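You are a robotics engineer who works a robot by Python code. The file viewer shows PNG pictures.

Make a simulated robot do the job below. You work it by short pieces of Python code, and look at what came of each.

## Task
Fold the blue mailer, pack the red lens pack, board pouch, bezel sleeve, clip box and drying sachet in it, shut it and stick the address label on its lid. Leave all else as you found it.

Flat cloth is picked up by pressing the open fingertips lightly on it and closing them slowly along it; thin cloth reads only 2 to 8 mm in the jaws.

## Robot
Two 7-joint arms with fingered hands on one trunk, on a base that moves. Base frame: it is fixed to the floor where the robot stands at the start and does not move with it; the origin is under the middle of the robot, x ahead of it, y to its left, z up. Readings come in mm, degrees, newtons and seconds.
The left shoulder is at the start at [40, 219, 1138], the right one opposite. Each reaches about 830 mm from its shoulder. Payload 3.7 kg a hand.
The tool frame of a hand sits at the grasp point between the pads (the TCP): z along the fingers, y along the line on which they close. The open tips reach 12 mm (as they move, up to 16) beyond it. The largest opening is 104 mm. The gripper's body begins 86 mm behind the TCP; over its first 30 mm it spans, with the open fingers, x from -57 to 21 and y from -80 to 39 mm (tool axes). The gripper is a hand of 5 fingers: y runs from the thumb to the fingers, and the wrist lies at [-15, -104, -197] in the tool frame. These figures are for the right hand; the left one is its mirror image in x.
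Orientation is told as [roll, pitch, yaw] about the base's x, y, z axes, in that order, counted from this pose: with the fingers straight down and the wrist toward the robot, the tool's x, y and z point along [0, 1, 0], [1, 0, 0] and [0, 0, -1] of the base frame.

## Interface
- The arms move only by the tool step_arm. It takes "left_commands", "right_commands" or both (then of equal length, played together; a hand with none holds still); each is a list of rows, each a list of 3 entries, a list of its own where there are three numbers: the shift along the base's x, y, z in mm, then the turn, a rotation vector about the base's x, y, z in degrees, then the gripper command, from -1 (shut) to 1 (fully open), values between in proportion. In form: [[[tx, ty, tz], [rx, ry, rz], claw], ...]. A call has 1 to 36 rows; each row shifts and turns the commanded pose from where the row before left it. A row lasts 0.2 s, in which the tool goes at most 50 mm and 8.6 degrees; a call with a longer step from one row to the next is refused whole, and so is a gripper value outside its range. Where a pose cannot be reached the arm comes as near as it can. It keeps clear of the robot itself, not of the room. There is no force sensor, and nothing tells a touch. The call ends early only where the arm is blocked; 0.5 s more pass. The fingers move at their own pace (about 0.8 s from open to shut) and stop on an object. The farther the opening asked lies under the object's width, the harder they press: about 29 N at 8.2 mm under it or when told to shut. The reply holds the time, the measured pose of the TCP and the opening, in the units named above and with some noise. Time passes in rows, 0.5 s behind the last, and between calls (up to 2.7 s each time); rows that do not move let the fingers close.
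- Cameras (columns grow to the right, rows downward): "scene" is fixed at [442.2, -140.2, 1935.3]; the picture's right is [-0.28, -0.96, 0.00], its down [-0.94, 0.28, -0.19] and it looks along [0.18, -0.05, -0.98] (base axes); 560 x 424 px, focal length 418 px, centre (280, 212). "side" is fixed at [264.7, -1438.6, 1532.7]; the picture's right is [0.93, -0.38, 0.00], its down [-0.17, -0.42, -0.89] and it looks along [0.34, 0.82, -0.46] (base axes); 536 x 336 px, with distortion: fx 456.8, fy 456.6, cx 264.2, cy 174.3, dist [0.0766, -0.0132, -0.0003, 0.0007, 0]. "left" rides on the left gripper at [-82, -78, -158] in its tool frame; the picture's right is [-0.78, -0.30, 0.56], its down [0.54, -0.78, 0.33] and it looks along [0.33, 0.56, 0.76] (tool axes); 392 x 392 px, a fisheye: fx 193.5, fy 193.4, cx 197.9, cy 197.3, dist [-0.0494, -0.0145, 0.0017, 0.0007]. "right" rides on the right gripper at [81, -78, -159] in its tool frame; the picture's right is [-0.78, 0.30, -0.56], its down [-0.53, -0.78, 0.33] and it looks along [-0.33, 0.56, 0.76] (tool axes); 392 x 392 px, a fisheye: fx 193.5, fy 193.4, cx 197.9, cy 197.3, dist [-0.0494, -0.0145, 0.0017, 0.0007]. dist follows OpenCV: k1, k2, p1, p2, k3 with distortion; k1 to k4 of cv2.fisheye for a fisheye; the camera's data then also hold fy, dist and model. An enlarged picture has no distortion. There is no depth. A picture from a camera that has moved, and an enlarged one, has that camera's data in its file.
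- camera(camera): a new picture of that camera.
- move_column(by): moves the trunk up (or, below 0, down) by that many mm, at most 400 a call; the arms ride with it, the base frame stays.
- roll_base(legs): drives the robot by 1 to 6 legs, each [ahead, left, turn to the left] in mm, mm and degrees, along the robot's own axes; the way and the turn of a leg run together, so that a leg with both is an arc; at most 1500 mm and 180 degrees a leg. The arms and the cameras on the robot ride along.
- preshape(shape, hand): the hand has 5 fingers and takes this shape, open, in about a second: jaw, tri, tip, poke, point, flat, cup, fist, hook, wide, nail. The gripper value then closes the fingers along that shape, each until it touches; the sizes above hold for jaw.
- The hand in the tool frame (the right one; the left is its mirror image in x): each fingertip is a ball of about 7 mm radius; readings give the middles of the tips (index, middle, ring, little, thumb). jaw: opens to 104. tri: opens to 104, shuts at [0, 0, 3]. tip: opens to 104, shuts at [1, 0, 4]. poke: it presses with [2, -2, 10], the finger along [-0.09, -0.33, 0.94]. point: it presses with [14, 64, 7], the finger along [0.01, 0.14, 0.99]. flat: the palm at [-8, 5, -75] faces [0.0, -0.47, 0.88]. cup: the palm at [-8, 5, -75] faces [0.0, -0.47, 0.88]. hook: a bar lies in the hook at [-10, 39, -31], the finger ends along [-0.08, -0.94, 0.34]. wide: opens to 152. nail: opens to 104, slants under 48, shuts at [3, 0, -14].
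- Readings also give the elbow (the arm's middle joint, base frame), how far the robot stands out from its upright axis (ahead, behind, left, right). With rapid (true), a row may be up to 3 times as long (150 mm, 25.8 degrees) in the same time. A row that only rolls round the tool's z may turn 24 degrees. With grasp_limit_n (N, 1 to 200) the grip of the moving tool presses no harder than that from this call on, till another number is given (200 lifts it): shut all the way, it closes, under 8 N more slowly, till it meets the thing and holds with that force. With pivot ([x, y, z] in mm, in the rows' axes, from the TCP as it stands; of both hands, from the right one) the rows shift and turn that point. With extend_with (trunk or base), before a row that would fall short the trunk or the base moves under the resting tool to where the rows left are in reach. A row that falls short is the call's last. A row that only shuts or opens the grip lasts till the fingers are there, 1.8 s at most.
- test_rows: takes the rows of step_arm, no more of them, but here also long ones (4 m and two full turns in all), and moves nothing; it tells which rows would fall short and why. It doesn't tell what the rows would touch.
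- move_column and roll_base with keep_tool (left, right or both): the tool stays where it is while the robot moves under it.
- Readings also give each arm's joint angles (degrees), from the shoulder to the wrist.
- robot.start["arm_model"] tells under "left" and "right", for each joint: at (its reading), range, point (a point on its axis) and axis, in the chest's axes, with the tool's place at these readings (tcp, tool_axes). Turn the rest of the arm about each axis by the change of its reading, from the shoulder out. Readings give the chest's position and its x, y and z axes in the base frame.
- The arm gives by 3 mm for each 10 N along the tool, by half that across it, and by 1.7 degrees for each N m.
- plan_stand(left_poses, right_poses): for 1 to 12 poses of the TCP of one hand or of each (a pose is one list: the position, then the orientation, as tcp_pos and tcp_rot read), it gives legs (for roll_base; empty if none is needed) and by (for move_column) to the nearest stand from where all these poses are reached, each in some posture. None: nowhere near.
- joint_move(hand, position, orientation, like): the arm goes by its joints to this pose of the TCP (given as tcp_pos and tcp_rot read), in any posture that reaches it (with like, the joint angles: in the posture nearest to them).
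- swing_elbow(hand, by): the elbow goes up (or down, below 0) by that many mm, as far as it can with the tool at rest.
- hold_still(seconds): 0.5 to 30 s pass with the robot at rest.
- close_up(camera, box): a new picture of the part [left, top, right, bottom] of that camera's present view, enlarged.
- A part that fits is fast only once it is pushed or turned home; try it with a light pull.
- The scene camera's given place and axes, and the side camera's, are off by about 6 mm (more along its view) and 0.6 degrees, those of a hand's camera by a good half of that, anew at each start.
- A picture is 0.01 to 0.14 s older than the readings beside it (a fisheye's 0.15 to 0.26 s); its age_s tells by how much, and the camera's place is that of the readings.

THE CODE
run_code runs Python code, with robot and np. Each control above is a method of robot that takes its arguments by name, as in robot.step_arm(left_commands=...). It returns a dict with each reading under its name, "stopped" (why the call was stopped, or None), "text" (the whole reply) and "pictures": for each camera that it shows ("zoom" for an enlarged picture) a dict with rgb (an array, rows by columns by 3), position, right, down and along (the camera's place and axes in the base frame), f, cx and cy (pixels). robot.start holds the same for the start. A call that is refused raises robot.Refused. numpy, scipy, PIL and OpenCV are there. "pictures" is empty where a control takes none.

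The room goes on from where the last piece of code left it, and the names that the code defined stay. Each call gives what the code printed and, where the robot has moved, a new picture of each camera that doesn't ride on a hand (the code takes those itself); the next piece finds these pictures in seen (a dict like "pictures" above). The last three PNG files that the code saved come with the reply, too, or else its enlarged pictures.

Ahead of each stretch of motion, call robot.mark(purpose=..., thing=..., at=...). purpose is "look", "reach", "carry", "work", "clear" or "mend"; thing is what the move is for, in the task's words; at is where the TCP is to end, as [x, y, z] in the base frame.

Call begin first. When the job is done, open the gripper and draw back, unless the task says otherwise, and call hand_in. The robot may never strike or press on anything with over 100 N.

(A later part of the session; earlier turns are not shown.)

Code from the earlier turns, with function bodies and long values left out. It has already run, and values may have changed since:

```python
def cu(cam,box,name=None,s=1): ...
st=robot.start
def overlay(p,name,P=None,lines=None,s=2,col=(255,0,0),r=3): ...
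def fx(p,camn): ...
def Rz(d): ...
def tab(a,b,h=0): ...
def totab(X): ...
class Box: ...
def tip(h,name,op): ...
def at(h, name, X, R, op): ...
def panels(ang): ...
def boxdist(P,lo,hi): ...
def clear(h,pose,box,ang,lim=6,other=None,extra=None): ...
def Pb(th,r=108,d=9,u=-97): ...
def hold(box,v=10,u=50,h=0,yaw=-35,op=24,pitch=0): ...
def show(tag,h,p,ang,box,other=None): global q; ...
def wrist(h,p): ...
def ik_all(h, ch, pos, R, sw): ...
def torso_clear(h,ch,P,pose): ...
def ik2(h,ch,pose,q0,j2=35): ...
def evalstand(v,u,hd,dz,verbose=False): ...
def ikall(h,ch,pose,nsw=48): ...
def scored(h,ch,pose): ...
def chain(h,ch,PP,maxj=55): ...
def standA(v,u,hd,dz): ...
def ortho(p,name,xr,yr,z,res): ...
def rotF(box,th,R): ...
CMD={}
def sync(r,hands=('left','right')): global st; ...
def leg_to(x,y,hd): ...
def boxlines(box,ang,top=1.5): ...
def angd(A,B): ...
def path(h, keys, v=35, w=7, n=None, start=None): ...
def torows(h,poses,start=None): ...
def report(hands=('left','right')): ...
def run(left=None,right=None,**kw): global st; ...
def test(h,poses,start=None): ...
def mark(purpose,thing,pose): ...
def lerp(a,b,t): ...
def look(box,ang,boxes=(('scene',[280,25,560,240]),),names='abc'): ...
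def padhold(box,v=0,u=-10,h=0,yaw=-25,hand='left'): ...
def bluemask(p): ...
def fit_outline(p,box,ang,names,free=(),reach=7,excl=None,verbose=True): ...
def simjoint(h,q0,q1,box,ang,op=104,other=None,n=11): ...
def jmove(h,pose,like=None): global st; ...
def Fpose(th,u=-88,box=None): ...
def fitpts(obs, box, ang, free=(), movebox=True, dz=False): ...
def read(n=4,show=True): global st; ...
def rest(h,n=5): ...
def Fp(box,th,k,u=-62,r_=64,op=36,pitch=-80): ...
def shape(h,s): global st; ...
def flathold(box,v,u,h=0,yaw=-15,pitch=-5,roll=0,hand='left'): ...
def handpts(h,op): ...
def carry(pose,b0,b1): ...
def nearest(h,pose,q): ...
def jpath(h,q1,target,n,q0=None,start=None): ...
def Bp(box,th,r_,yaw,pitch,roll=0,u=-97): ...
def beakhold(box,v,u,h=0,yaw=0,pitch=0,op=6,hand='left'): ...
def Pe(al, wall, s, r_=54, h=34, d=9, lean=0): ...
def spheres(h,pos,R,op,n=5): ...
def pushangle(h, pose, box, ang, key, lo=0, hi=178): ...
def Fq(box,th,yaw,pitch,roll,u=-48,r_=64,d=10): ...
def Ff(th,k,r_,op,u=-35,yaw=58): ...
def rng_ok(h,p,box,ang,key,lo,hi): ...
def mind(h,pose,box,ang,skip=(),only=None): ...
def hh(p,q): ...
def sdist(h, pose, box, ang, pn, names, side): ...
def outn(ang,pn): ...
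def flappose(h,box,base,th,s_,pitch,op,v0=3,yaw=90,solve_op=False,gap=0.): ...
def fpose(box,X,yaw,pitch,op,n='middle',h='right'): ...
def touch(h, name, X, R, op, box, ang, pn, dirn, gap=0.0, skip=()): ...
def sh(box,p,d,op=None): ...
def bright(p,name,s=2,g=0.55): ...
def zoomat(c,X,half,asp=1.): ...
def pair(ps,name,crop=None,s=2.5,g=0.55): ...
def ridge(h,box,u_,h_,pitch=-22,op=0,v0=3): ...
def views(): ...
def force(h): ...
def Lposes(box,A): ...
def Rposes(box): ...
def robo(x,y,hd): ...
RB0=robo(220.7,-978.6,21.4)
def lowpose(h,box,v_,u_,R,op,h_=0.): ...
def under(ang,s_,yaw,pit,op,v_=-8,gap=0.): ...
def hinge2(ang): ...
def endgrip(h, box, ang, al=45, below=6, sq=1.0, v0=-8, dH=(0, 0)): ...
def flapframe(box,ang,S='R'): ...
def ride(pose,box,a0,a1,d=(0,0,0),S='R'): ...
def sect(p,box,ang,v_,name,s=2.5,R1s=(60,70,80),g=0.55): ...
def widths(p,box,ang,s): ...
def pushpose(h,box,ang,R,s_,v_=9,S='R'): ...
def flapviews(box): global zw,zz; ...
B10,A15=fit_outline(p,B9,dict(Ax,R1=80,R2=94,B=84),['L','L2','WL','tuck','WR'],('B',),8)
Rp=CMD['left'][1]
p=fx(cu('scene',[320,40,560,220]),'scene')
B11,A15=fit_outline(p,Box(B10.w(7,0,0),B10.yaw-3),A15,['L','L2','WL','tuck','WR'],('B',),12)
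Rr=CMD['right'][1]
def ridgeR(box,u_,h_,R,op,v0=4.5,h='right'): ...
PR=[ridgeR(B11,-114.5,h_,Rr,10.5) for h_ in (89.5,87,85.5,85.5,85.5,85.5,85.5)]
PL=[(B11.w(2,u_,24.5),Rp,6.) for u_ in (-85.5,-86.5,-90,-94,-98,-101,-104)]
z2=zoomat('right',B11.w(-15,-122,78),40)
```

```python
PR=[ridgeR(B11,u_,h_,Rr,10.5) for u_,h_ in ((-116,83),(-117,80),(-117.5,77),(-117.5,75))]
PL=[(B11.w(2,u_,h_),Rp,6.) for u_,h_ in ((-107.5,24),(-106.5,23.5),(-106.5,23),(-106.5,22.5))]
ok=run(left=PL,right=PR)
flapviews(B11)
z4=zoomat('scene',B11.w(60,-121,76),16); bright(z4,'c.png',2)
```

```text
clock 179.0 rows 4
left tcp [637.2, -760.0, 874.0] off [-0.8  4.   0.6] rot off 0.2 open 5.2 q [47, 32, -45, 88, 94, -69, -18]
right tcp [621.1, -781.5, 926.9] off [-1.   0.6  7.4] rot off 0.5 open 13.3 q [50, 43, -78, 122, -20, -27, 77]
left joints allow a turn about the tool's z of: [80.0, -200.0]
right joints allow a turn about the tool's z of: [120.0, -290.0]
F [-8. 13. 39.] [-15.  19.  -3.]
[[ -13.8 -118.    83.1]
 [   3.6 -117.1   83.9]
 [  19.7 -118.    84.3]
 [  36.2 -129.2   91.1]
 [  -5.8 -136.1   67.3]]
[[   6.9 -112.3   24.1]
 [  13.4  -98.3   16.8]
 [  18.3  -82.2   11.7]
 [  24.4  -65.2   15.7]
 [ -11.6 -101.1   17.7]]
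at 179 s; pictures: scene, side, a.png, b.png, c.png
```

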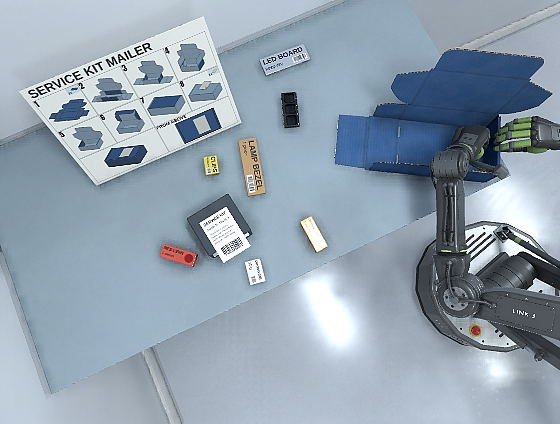

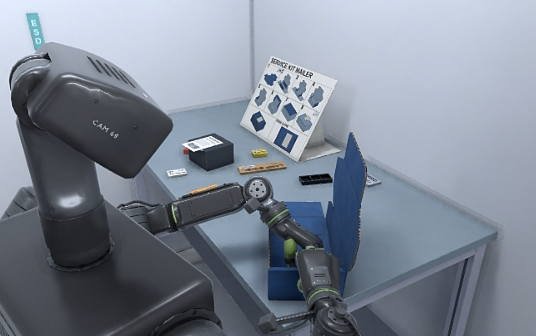

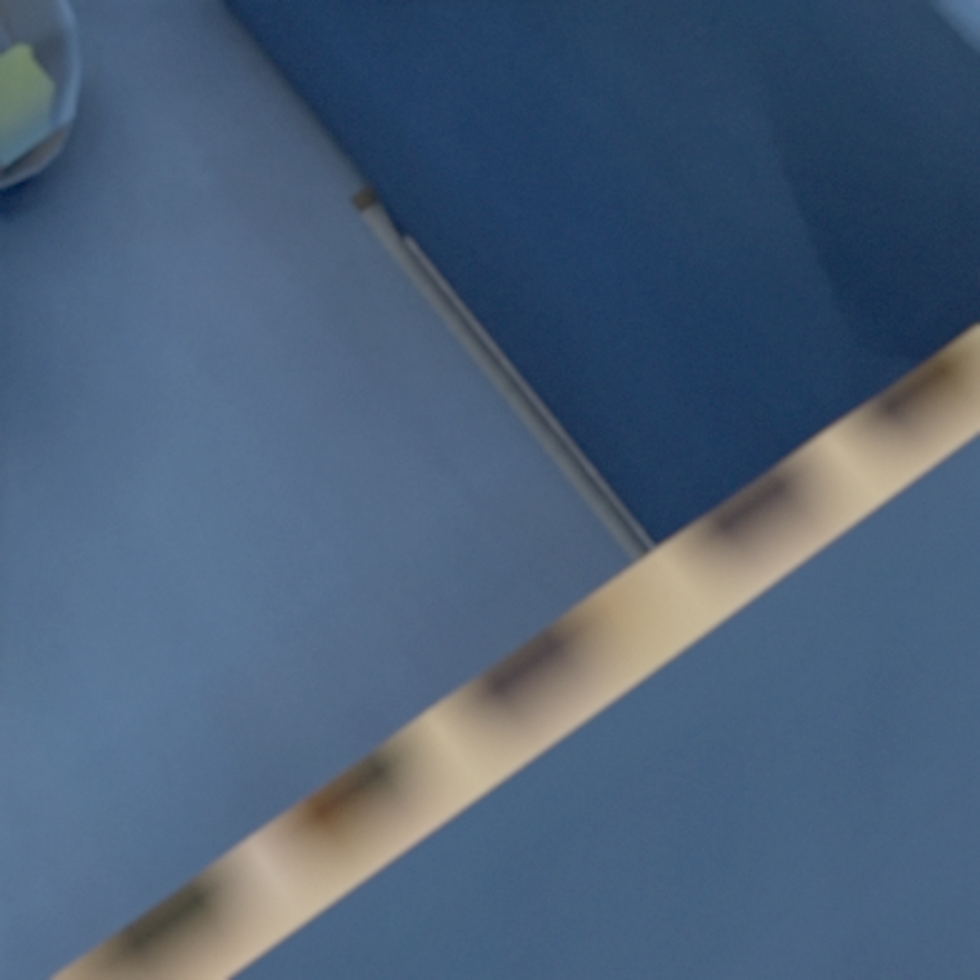

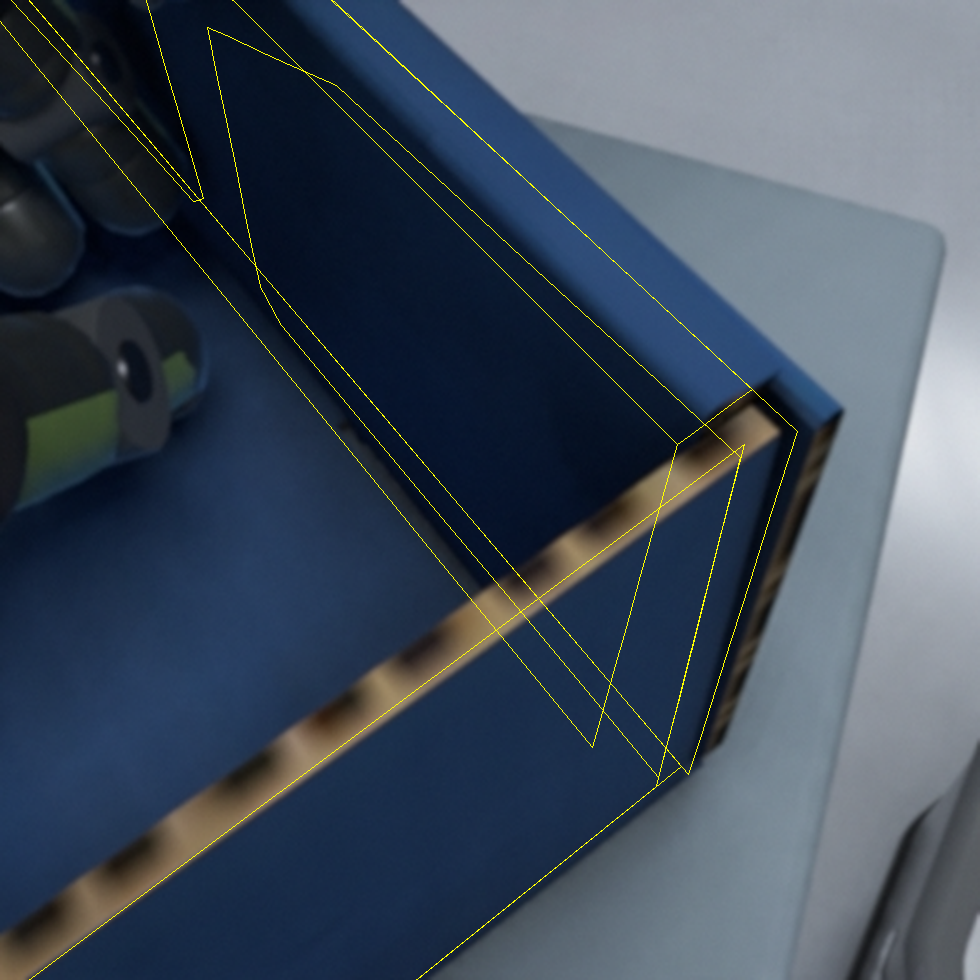

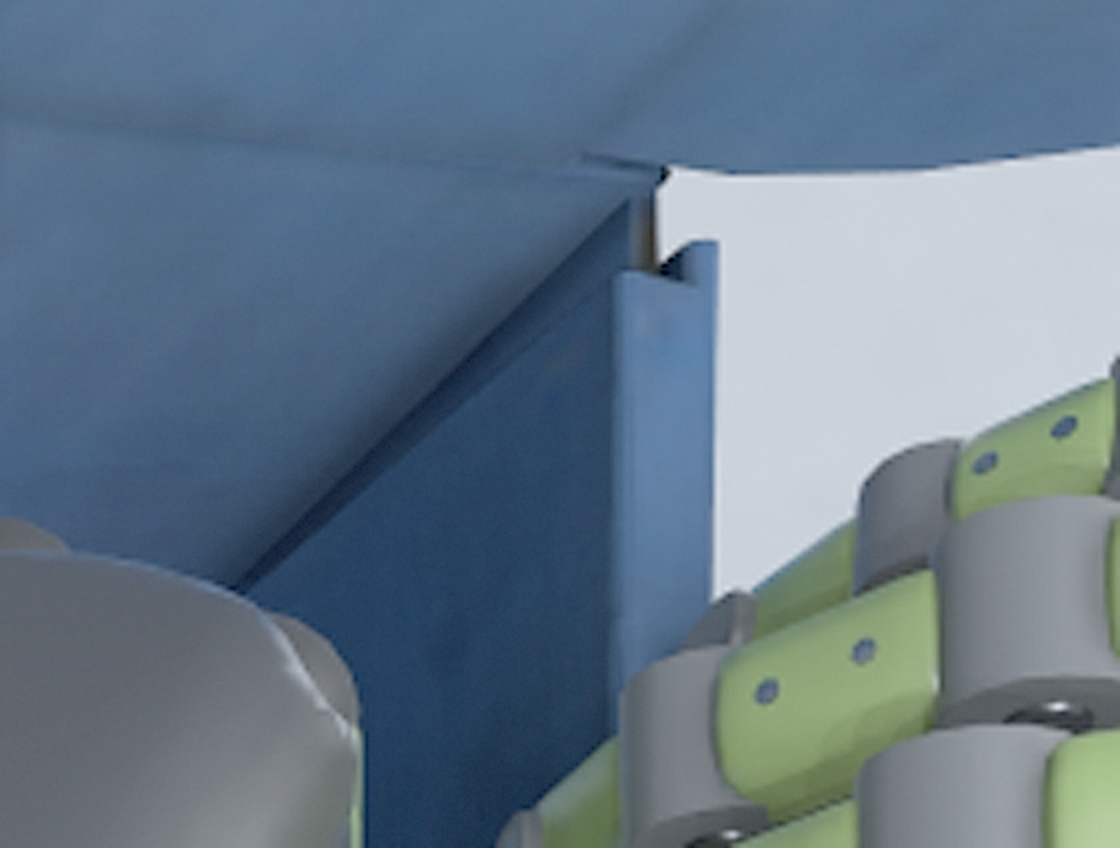

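```python
PL=[(B11.w(1.5,u_,h_),Rp,6.) for u_,h_ in ((-103,23),(-99.5,24),(-96,25),(-96,25),(-96,25))]
PR=[ridgeR(B11,u_,h_,Rr,10.5) for u_,h_ in ((-117.5,75),(-117.5,75),(-118.5,80),(-120,85),(-121,90))]
ok=run(left=PL,right=PR)
flapviews(B11)
z4=zoomat('scene',B11.w(60,-121,76),16); bright(z4,'c.png',2)
```

```text
clock 181.2 rows 5
left tcp [639.6, -756.0, 876.8] off [-1.9 -1.9  0.9] rot off 0.2 open 5.8 q [47, 32, -44, 87, 95, -70, -19]
right tcp [619.9, -784.2, 934.8] off [-0.9  1.2  0.3] rot off 0.3 open 9.7 q [51, 43, -79, 124, -18, -28, 77]
left joints allow a turn about the tool's z of: [80.0, -200.0]
right joints allow a turn about the tool's z of: [110.0, -270.0]
F [-8.  4.  3.] [ -7. -16.   7.]
[[ -13.1 -121.7   89.2]
 [   3.5 -120.2   89.7]
 [  19.7 -121.6   91.9]
 [  35.3 -127.7  103.3]
 [  -6.8 -138.7   72.1]]
[[   7.6 -107.8   26.9]
 [  14.1  -93.8   19.5]
 [  19.1  -77.7   14.4]
 [  25.3  -60.7   18.3]
 [ -10.9  -96.4   20.5]]
at 181 s; pictures: scene, side, a.png, b.png, c.png
```

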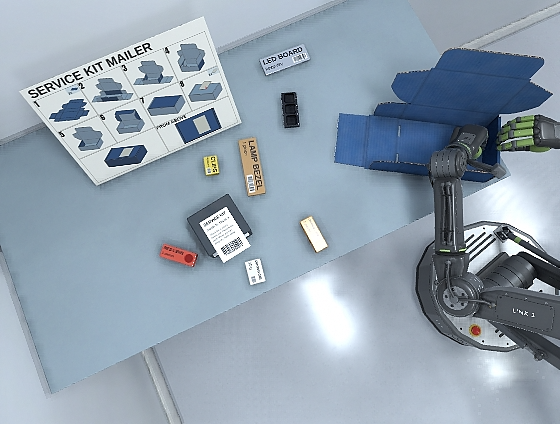

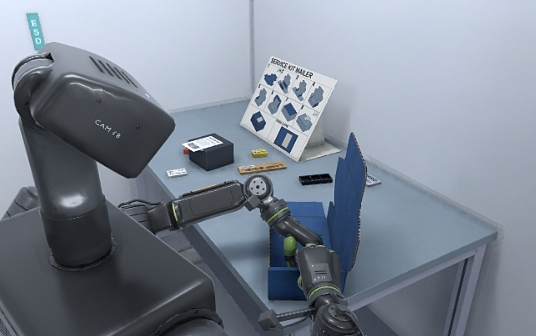

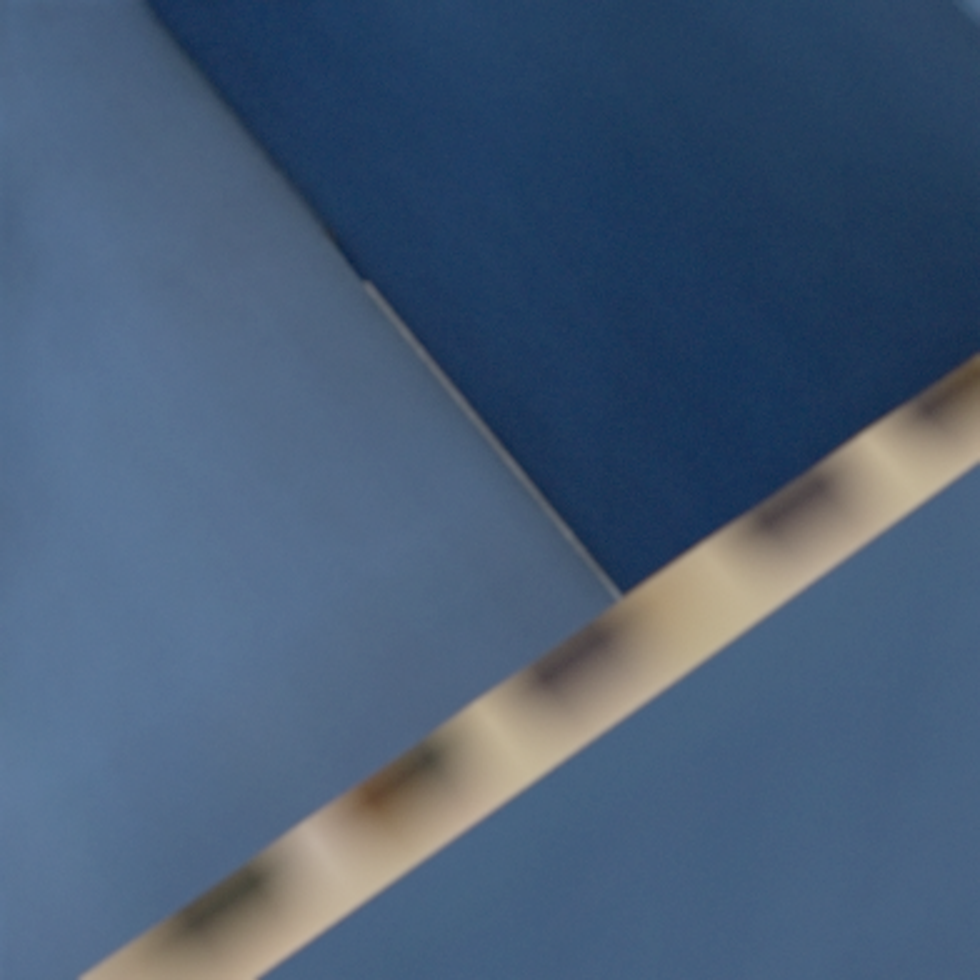

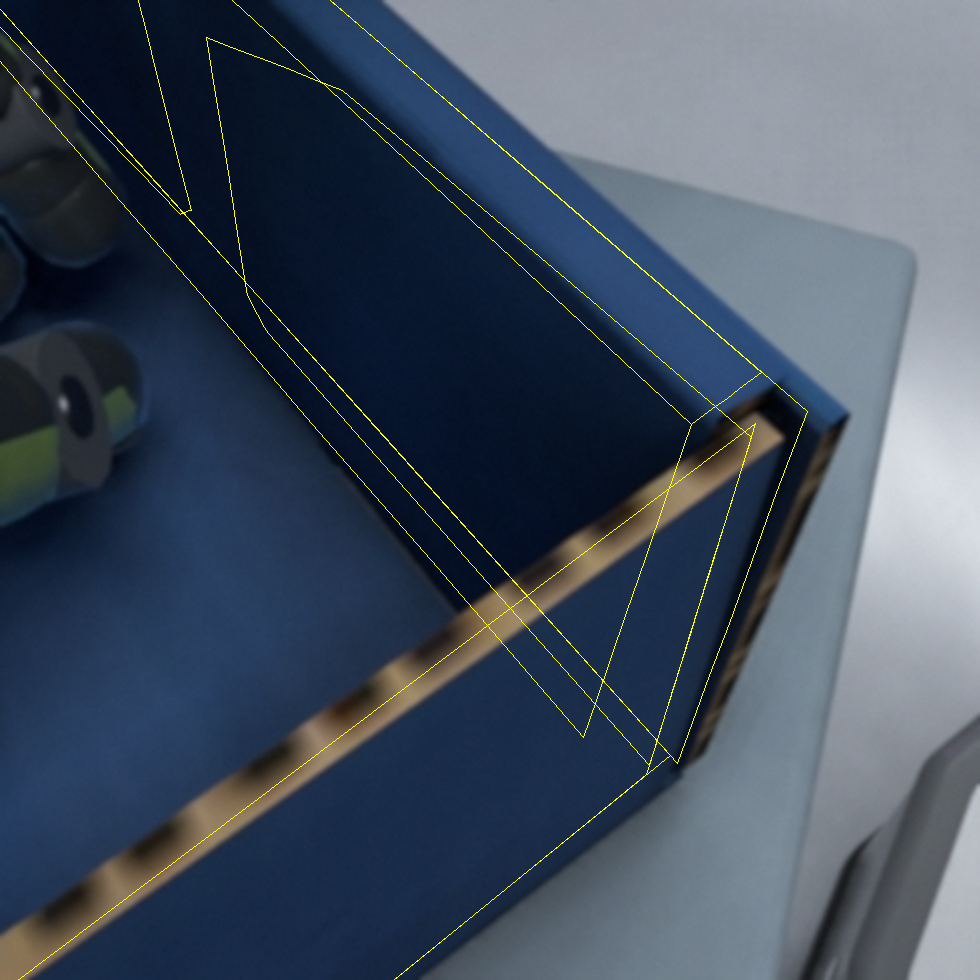

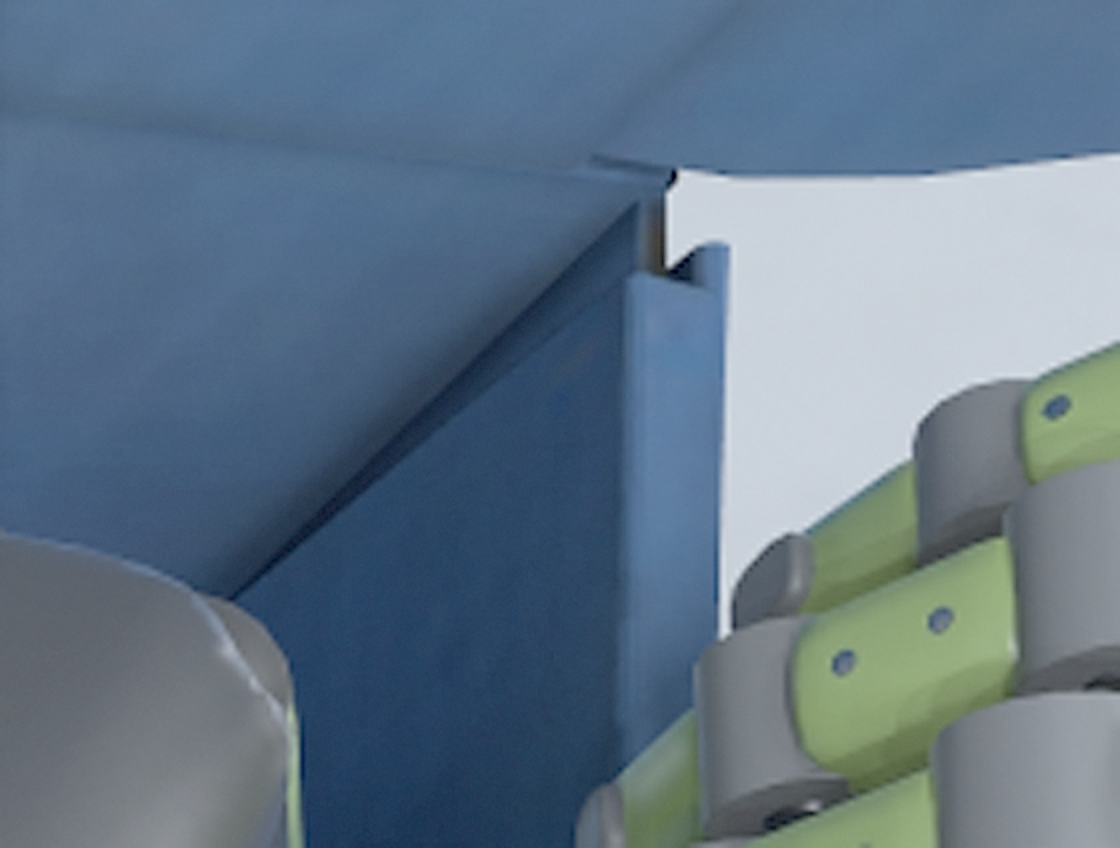

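```python
p=fx(cu('scene',[320,40,560,220]),'scene')
AR=dict(F=91,B=86,WR=8,R=90,R1=90,R2=90,FR=90,BR=90)
B12,AR=fit_outline(p,Box(B11.w(2,-4,0),B11.yaw-1),AR,['L','L2','WL','tuck','WR'],('B',),10)
wl=(RB0.w(465,320,1015),RB0.R(-50,-30),0.)
PL=path('left',[((B12.w(0,-68,32),Rp,6.),16),(B12.w(-8,-15,90),B12.R(-14,-12,-16),6.),(B12.w(-75,50,145),B12.R(-8,-22,-5),3.),wl],v=45)
r1=(B12.w(-8,-121,80),B12.R(90,-32),32.)
r2=(B12.w(-8,-118.5,52),B12.R(90,-6),32.)
PR=[CMD['right']]*3+path('right',[r1,r2],v=12,w=8)
n=max(len(PL),len(PR))
for i in range(n):
    q=PL[min(i,len(PL)-1)]; w=PR[min(i,len(PR)-1)]; print(B12.l(q[0]).round(),clear('left',q,B12,AR,lim=8),B12.l(w[0]).round(),round(w[2]),clear('right',w,B12,AR,lim=3),round(hh(w,q)))
mark('reach','right wall of the mailer',r2)
ok=run(left=PL,right=PR)
z4=zoomat('scene',B12.w(0,-115,20),36); bright(z4,'a.png',2)
pb=look(B12,AR,(('scene',[320,40,560,220]),),names='b')
```

```text
fit [677.01, -671.15, -24.07, 84.86] n 136 med 0.45
[  1. -78.  28.] ['base:ringN 7'] [  -5. -127.   84.] 10 ['R:thumb 2'] 27
[ -1. -58.  40.] [] [  -5. -127.   84.] 10 ['R:thumb 2'] 41
[ -4. -27.  77.] [] [  -5. -127.   84.] 10 ['R:thumb 2'] 63
[-18.   1. 105.] [] [  -7. -124.   83.] 23 [] 83
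[-44.  27. 129.] [] [  -8. -121.   81.] 31 [] 109
[-74.  50. 145.] [] [  -8. -120.   78.] 32 [] 140
[-108.   67.  154.] [] [  -8. -120.   71.] 32 [] 168
[-148.   80.  161.] [] [  -8. -119.   63.] 32 [] 201
[-193.   89.  164.] [] [  -8. -119.   52.] 32 [] 230
clock 184.5 rows 9
left tcp [535.8, -511.8, 1015.3] off [-1.1 -0.8  0.3] rot off 0.3 open 0.0 q [11, 78, -2, 105, 124, -49, -47]
right tcp [619.4, -774.8, 903.0] off [-2.   1.3  0.1] rot off 0.2 open 31.4 q [86, 27, -96, 113, 50, -55, 55]
left joints allow a turn about the tool's z of: [150.0, -20.0]
right joints allow a turn about the tool's z of: [130.0, -200.0]
at 186 s; pictures: scene, side, a.png, b.png
```

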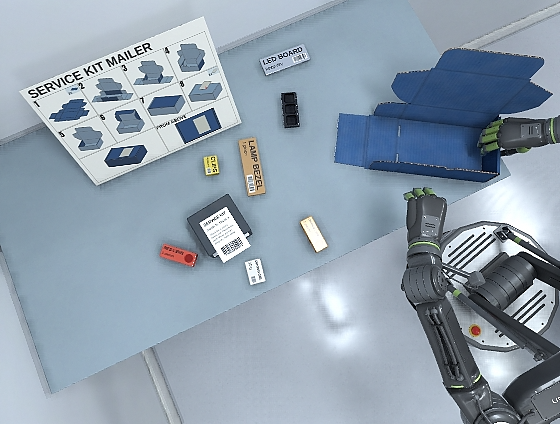

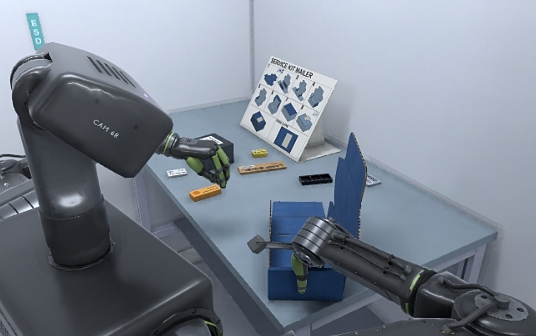

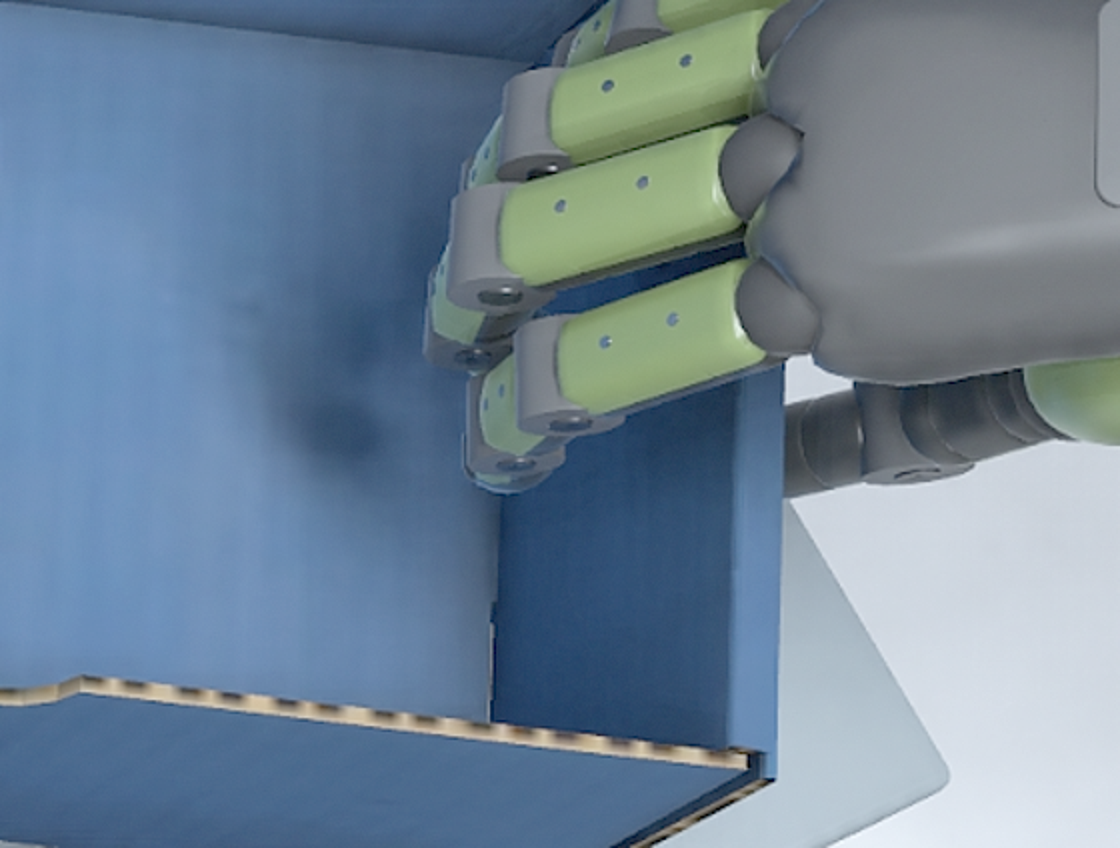

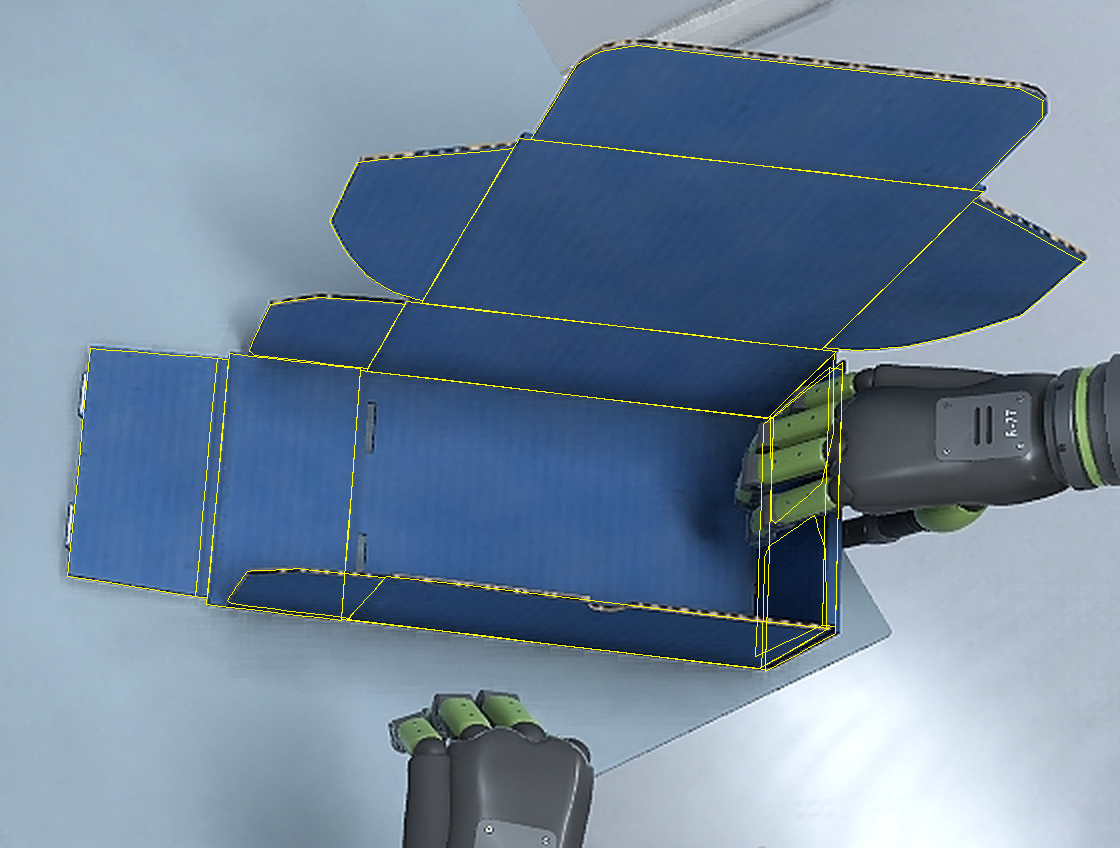

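```python
Bt=Box(np.r_[tab(100,172)[:2],850.9],30); print(Bt.O)
def boxlerp(b0,b1,t,ty=None): return Box(b0.O+(b1.O-b0.O)*t,b0.yaw+(b1.yaw-b0.yaw)*(t if ty is None else ty))
def attach(pose,b0,b1): T=Rz(b1.yaw-b0.yaw); return (b1.O+T@(pose[0]-b0.O),T@pose[1],pose[2])
g=(r2[0],r2[1],0.)
ts=(1-np.cos(np.linspace(0,np.pi,15)[1:]))/2
BS=[boxlerp(B12,Bt,t) for t in ts]; PR=[attach(g,B12,b) for b in BS]
for b,w in list(zip(BS,PR))[::2]+[(BS[-1],PR[-1])]:
    PN=panels(AR); T=np.array([totab(b.w(x))[:2] for x in PN['base']]); T2=np.array([totab(b.w(x))[:2] for x in PN['L2']])
    print(round(b.yaw),T.round().tolist(),T2[2:].round().tolist(),round(mind('left',CMD['left'],b,AR)[0]))
test('right',PR)
```

```text
[ 629.8 -645.4  850.9]
-23 [[13.0, 77.0], [144.0, -4.0], [272.0, 204.0], [141.0, 284.0]] [[351.0, 343.0], [230.0, 418.0]] 127
-18 [[15.0, 68.0], [153.0, -0.0], [261.0, 218.0], [124.0, 287.0]] [[327.0, 364.0], [200.0, 427.0]] 115
-9 [[22.0, 55.0], [169.0, 10.0], [240.0, 243.0], [93.0, 288.0]] [[281.0, 398.0], [145.0, 439.0]] 97
3 [[34.0, 41.0], [187.0, 27.0], [209.0, 270.0], [56.0, 284.0]] [[218.0, 430.0], [77.0, 443.0]] 81
15 [[49.0, 33.0], [202.0, 50.0], [175.0, 293.0], [22.0, 275.0]] [[151.0, 451.0], [10.0, 435.0]] 74
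24 [[64.0, 30.0], [212.0, 72.0], [145.0, 307.0], [-3.0, 265.0]] [[96.0, 459.0], [-41.0, 420.0]] 82
29 [[73.0, 30.0], [216.0, 86.0], [128.0, 313.0], [-15.0, 258.0]] [[65.0, 460.0], [-67.0, 409.0]] 62
30 [[74.0, 30.0], [217.0, 87.0], [126.0, 314.0], [-17.0, 257.0]] [[61.0, 460.0], [-71.0, 407.0]] 60
every row is in reach
right fingertips at the last pose, as now bent (base frame): [[665.0, -734.0, 902.0], [680.0, -726.0, 902.0], [694.0, -717.0, 905.0], [706.0, -710.0, 918.0], [693.0, -772.0, 898.0]]
at 188 s; pictures: scene, side
```

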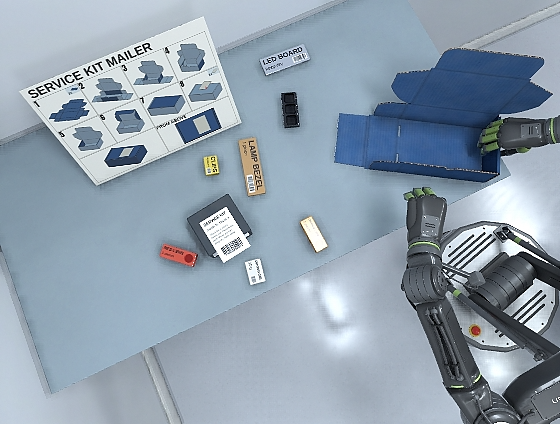

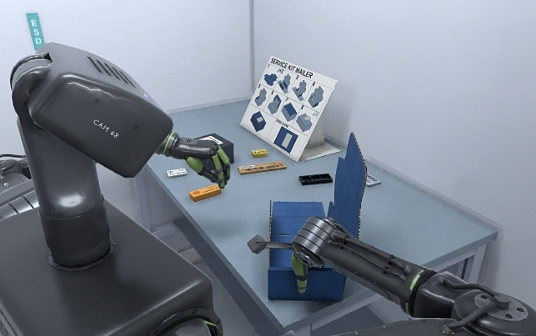

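```python
import inspect
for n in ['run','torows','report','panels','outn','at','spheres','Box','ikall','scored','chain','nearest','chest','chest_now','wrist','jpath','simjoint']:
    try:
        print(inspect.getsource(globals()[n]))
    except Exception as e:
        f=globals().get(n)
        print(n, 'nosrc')
ps=look(B12,AR,(('scene',[280,25,560,240]),('side',None),('scene',None)))
```

```text
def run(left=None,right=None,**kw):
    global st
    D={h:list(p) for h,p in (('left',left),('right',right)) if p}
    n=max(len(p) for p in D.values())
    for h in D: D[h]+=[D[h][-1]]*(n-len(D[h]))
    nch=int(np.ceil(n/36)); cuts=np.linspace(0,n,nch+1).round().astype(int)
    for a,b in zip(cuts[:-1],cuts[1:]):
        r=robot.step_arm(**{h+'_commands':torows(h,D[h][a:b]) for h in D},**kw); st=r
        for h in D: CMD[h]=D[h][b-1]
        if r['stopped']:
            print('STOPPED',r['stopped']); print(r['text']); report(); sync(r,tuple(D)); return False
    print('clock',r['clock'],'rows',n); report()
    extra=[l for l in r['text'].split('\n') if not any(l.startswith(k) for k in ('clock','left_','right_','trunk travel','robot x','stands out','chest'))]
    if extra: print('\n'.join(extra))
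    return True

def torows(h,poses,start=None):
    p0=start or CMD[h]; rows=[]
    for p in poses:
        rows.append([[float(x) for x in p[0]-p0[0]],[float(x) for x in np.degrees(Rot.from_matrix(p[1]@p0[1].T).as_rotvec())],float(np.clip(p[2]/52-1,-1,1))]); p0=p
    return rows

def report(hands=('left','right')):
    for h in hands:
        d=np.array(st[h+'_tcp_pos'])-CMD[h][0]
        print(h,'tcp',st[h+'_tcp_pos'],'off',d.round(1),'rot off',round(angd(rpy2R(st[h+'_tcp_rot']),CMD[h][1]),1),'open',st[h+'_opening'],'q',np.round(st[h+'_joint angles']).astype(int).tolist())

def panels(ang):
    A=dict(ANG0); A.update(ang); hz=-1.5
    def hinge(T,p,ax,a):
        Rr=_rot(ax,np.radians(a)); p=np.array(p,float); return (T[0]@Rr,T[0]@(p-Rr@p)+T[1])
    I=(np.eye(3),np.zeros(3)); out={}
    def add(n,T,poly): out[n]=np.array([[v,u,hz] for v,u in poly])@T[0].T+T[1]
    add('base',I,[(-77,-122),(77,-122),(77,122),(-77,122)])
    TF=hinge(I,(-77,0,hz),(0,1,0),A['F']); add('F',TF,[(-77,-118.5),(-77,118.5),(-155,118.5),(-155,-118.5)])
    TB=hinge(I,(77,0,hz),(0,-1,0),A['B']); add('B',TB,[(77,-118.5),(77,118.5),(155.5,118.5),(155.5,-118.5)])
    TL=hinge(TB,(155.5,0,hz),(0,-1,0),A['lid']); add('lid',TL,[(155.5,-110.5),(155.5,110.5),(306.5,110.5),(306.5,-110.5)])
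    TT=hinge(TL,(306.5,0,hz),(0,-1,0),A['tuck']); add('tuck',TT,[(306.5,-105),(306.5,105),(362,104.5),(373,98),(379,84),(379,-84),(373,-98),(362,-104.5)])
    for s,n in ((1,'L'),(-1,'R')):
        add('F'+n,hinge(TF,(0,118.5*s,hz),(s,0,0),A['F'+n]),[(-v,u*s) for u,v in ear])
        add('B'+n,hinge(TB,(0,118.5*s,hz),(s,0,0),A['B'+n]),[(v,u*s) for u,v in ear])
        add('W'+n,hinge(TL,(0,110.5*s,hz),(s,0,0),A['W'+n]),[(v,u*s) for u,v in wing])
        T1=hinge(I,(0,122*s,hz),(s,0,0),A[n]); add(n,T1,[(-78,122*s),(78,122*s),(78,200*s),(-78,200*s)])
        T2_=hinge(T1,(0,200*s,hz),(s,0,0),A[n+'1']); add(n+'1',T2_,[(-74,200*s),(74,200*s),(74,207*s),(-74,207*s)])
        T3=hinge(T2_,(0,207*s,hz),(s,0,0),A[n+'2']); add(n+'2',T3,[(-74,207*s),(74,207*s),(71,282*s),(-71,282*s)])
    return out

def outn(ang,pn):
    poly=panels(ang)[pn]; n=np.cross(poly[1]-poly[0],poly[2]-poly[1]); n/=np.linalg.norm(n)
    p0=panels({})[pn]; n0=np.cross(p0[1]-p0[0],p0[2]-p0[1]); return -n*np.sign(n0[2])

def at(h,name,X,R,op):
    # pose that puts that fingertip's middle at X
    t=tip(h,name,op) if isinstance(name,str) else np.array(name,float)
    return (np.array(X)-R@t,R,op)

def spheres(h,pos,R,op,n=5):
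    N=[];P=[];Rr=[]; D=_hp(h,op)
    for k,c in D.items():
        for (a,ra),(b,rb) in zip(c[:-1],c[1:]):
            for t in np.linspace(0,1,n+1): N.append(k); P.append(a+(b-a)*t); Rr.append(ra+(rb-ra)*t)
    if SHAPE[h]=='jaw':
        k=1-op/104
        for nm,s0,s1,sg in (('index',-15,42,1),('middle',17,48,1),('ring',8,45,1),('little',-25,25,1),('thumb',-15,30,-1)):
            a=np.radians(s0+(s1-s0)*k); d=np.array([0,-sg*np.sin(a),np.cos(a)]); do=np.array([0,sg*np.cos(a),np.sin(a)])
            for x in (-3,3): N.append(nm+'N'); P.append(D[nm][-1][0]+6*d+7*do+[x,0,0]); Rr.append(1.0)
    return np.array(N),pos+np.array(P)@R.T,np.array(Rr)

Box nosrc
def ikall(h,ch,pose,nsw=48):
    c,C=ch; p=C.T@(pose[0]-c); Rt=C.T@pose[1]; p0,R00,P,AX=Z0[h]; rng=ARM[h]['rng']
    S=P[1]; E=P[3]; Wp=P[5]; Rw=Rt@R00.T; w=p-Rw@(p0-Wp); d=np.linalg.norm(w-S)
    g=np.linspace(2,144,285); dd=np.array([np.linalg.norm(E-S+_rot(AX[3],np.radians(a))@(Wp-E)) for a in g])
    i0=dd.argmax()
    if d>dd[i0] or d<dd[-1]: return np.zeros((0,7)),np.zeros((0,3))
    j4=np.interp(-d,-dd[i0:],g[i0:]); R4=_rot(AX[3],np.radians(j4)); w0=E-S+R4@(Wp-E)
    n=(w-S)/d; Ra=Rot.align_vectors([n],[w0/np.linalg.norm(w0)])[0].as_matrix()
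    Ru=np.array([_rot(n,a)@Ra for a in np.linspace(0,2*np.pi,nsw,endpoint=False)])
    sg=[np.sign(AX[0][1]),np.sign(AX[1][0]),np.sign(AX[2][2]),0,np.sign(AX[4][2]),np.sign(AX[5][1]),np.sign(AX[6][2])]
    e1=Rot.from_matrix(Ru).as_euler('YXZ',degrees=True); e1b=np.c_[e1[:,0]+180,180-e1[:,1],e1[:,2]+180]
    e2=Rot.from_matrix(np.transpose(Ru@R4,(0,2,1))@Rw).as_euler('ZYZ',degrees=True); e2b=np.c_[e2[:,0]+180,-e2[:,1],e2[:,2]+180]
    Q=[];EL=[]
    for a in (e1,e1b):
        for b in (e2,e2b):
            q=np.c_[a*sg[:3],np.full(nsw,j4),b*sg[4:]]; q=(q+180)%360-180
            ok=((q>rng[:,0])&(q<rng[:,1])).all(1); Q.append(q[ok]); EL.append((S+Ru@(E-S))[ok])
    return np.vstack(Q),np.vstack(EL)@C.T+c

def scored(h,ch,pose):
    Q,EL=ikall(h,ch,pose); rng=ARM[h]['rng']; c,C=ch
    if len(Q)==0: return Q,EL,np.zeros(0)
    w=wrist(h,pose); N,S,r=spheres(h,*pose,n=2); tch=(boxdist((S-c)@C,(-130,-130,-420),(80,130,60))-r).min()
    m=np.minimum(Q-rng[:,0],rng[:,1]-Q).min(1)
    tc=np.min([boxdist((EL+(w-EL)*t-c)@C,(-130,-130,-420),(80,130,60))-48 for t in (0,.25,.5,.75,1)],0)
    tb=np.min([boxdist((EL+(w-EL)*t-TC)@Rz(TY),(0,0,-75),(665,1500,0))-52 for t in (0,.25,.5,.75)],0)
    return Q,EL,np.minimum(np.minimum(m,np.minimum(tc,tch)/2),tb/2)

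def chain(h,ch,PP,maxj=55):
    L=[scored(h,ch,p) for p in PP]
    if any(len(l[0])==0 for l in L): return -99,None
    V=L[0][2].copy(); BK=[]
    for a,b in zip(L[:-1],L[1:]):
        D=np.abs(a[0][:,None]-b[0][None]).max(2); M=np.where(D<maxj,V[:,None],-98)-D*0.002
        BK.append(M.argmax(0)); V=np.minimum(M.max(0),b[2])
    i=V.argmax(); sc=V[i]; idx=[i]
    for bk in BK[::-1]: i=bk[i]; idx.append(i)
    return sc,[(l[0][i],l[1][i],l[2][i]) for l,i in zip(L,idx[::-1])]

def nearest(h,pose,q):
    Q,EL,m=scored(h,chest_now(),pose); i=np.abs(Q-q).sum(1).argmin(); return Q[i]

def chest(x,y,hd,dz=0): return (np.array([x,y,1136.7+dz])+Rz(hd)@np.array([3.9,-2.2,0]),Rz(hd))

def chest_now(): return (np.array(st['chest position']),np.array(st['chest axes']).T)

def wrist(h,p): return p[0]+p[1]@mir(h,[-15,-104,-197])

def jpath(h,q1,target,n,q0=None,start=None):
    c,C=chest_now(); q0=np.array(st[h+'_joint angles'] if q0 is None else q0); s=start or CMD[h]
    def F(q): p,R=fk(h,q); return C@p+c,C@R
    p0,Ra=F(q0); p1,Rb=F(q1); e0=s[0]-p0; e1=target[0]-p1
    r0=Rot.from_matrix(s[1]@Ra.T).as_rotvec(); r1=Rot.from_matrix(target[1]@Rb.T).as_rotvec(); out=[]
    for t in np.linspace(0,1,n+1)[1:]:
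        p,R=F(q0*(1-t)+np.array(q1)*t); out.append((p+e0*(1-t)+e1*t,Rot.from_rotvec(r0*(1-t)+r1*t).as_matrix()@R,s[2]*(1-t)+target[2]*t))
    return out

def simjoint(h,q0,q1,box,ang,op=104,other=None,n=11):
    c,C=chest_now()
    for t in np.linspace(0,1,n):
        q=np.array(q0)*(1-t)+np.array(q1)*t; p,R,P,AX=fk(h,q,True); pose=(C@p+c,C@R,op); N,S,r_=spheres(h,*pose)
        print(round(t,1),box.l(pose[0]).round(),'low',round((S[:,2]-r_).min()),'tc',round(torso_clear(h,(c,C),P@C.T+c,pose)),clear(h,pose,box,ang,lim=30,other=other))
at 192 s; pictures: a.png, b.png, c.png
```

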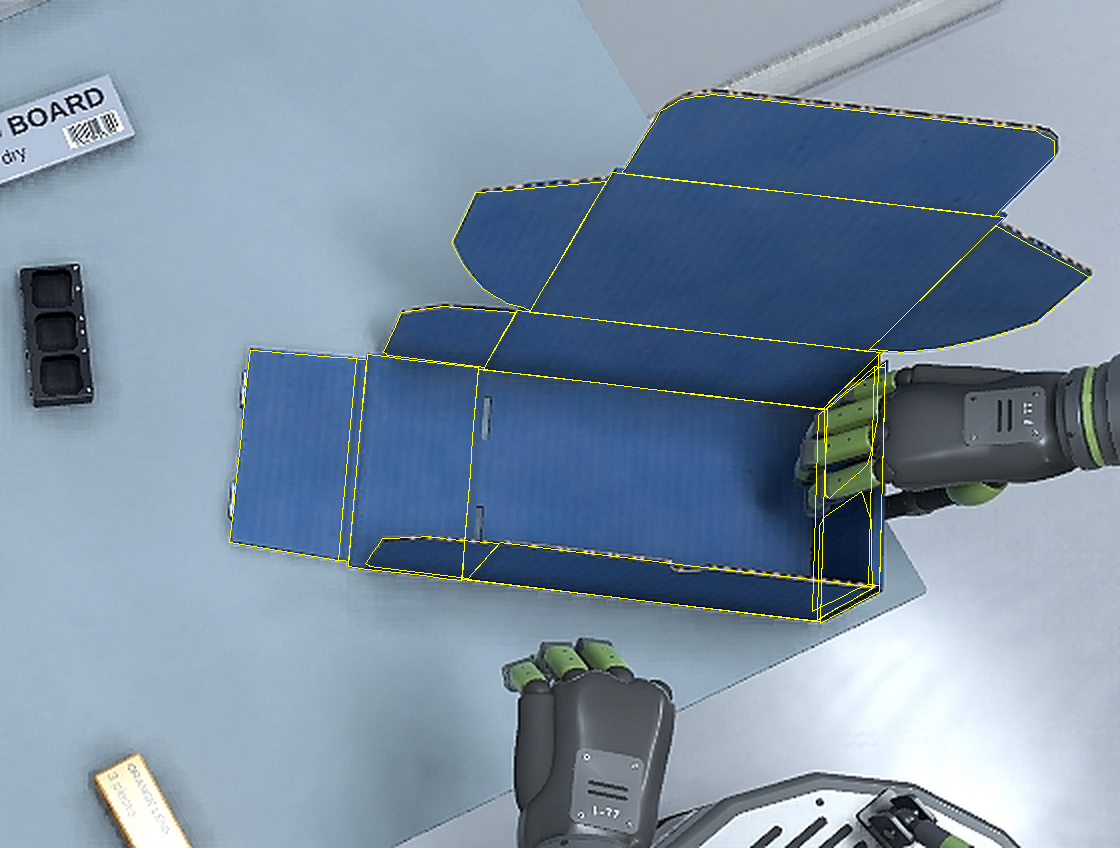

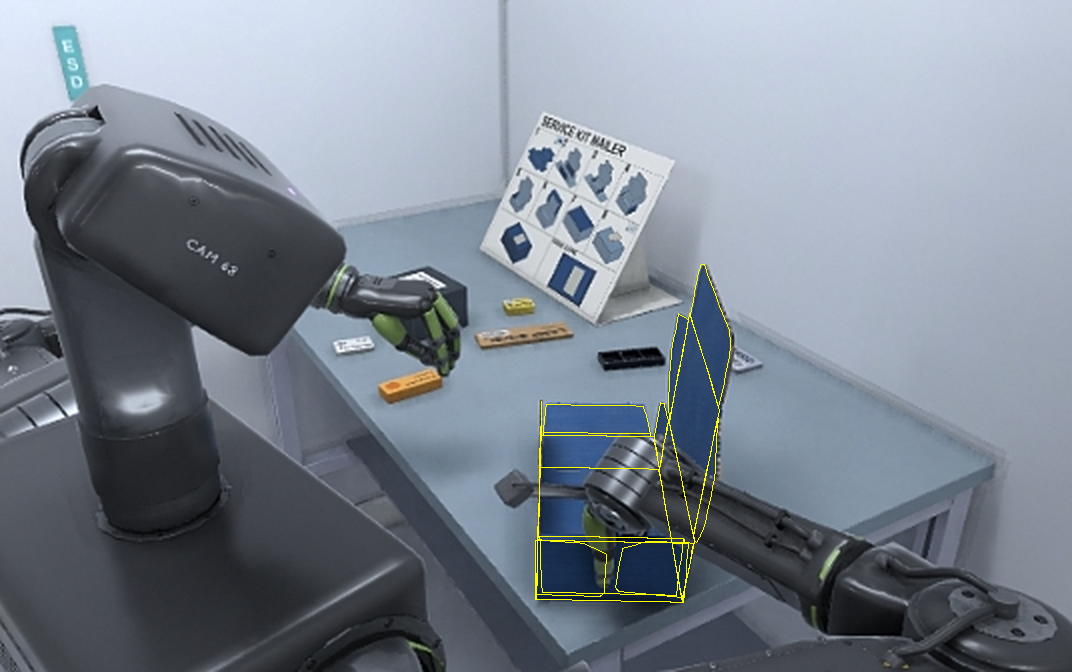

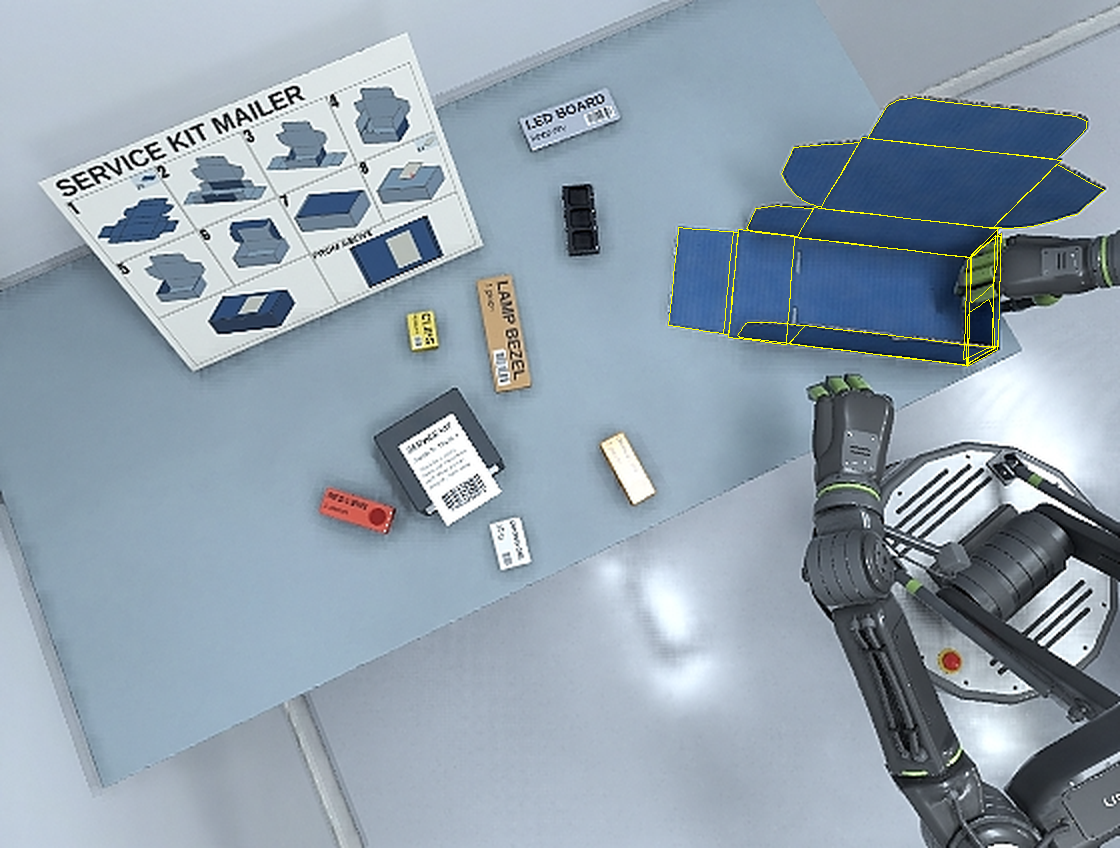

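```python
mark('carry','blue mailer (turn it to reach its left side)',PR[-1])
run(right=[g],grasp_limit_n=22)
print(force('right').round())
if st['right_opening']>3:
    ok=run(right=PR)
    print(force('right').round())
    ps=look(Bt,AR,(('scene',[280,25,560,290]),('side',None)))
```

```text
clock 193.7 rows 1
left tcp [535.8, -511.6, 1015.2] off [-1.1 -0.6  0.2] rot off 0.4 open 0.0 q [11, 78, -2, 105, 124, -49, -47]
right tcp [619.8, -775.4, 903.3] off [-1.6  0.7  0.4] rot off 0.3 open 4.9 q [86, 27, -96, 113, 50, -55, 55]
right joints allow a turn about the tool's z of: [130.0, -200.0]
[-10.   5.   1.]
clock 197.1 rows 14
left tcp [536.0, -511.6, 1015.3] off [-0.9 -0.6  0.3] rot off 0.3 open 0.0 q [10, 77, -2, 105, 124, -48, -48]
right tcp [681.2, -749.9, 901.6] off [-1.   2.1 -1.3] rot off 0.1 open 2.7 q [81, 18, -85, 69, 116, -62, -57]
right joints allow a turn about the tool's z of: [40.0, -50.0]
[-6. 14. -4.]
at 198 s; pictures: scene, side, a.png, b.png
```

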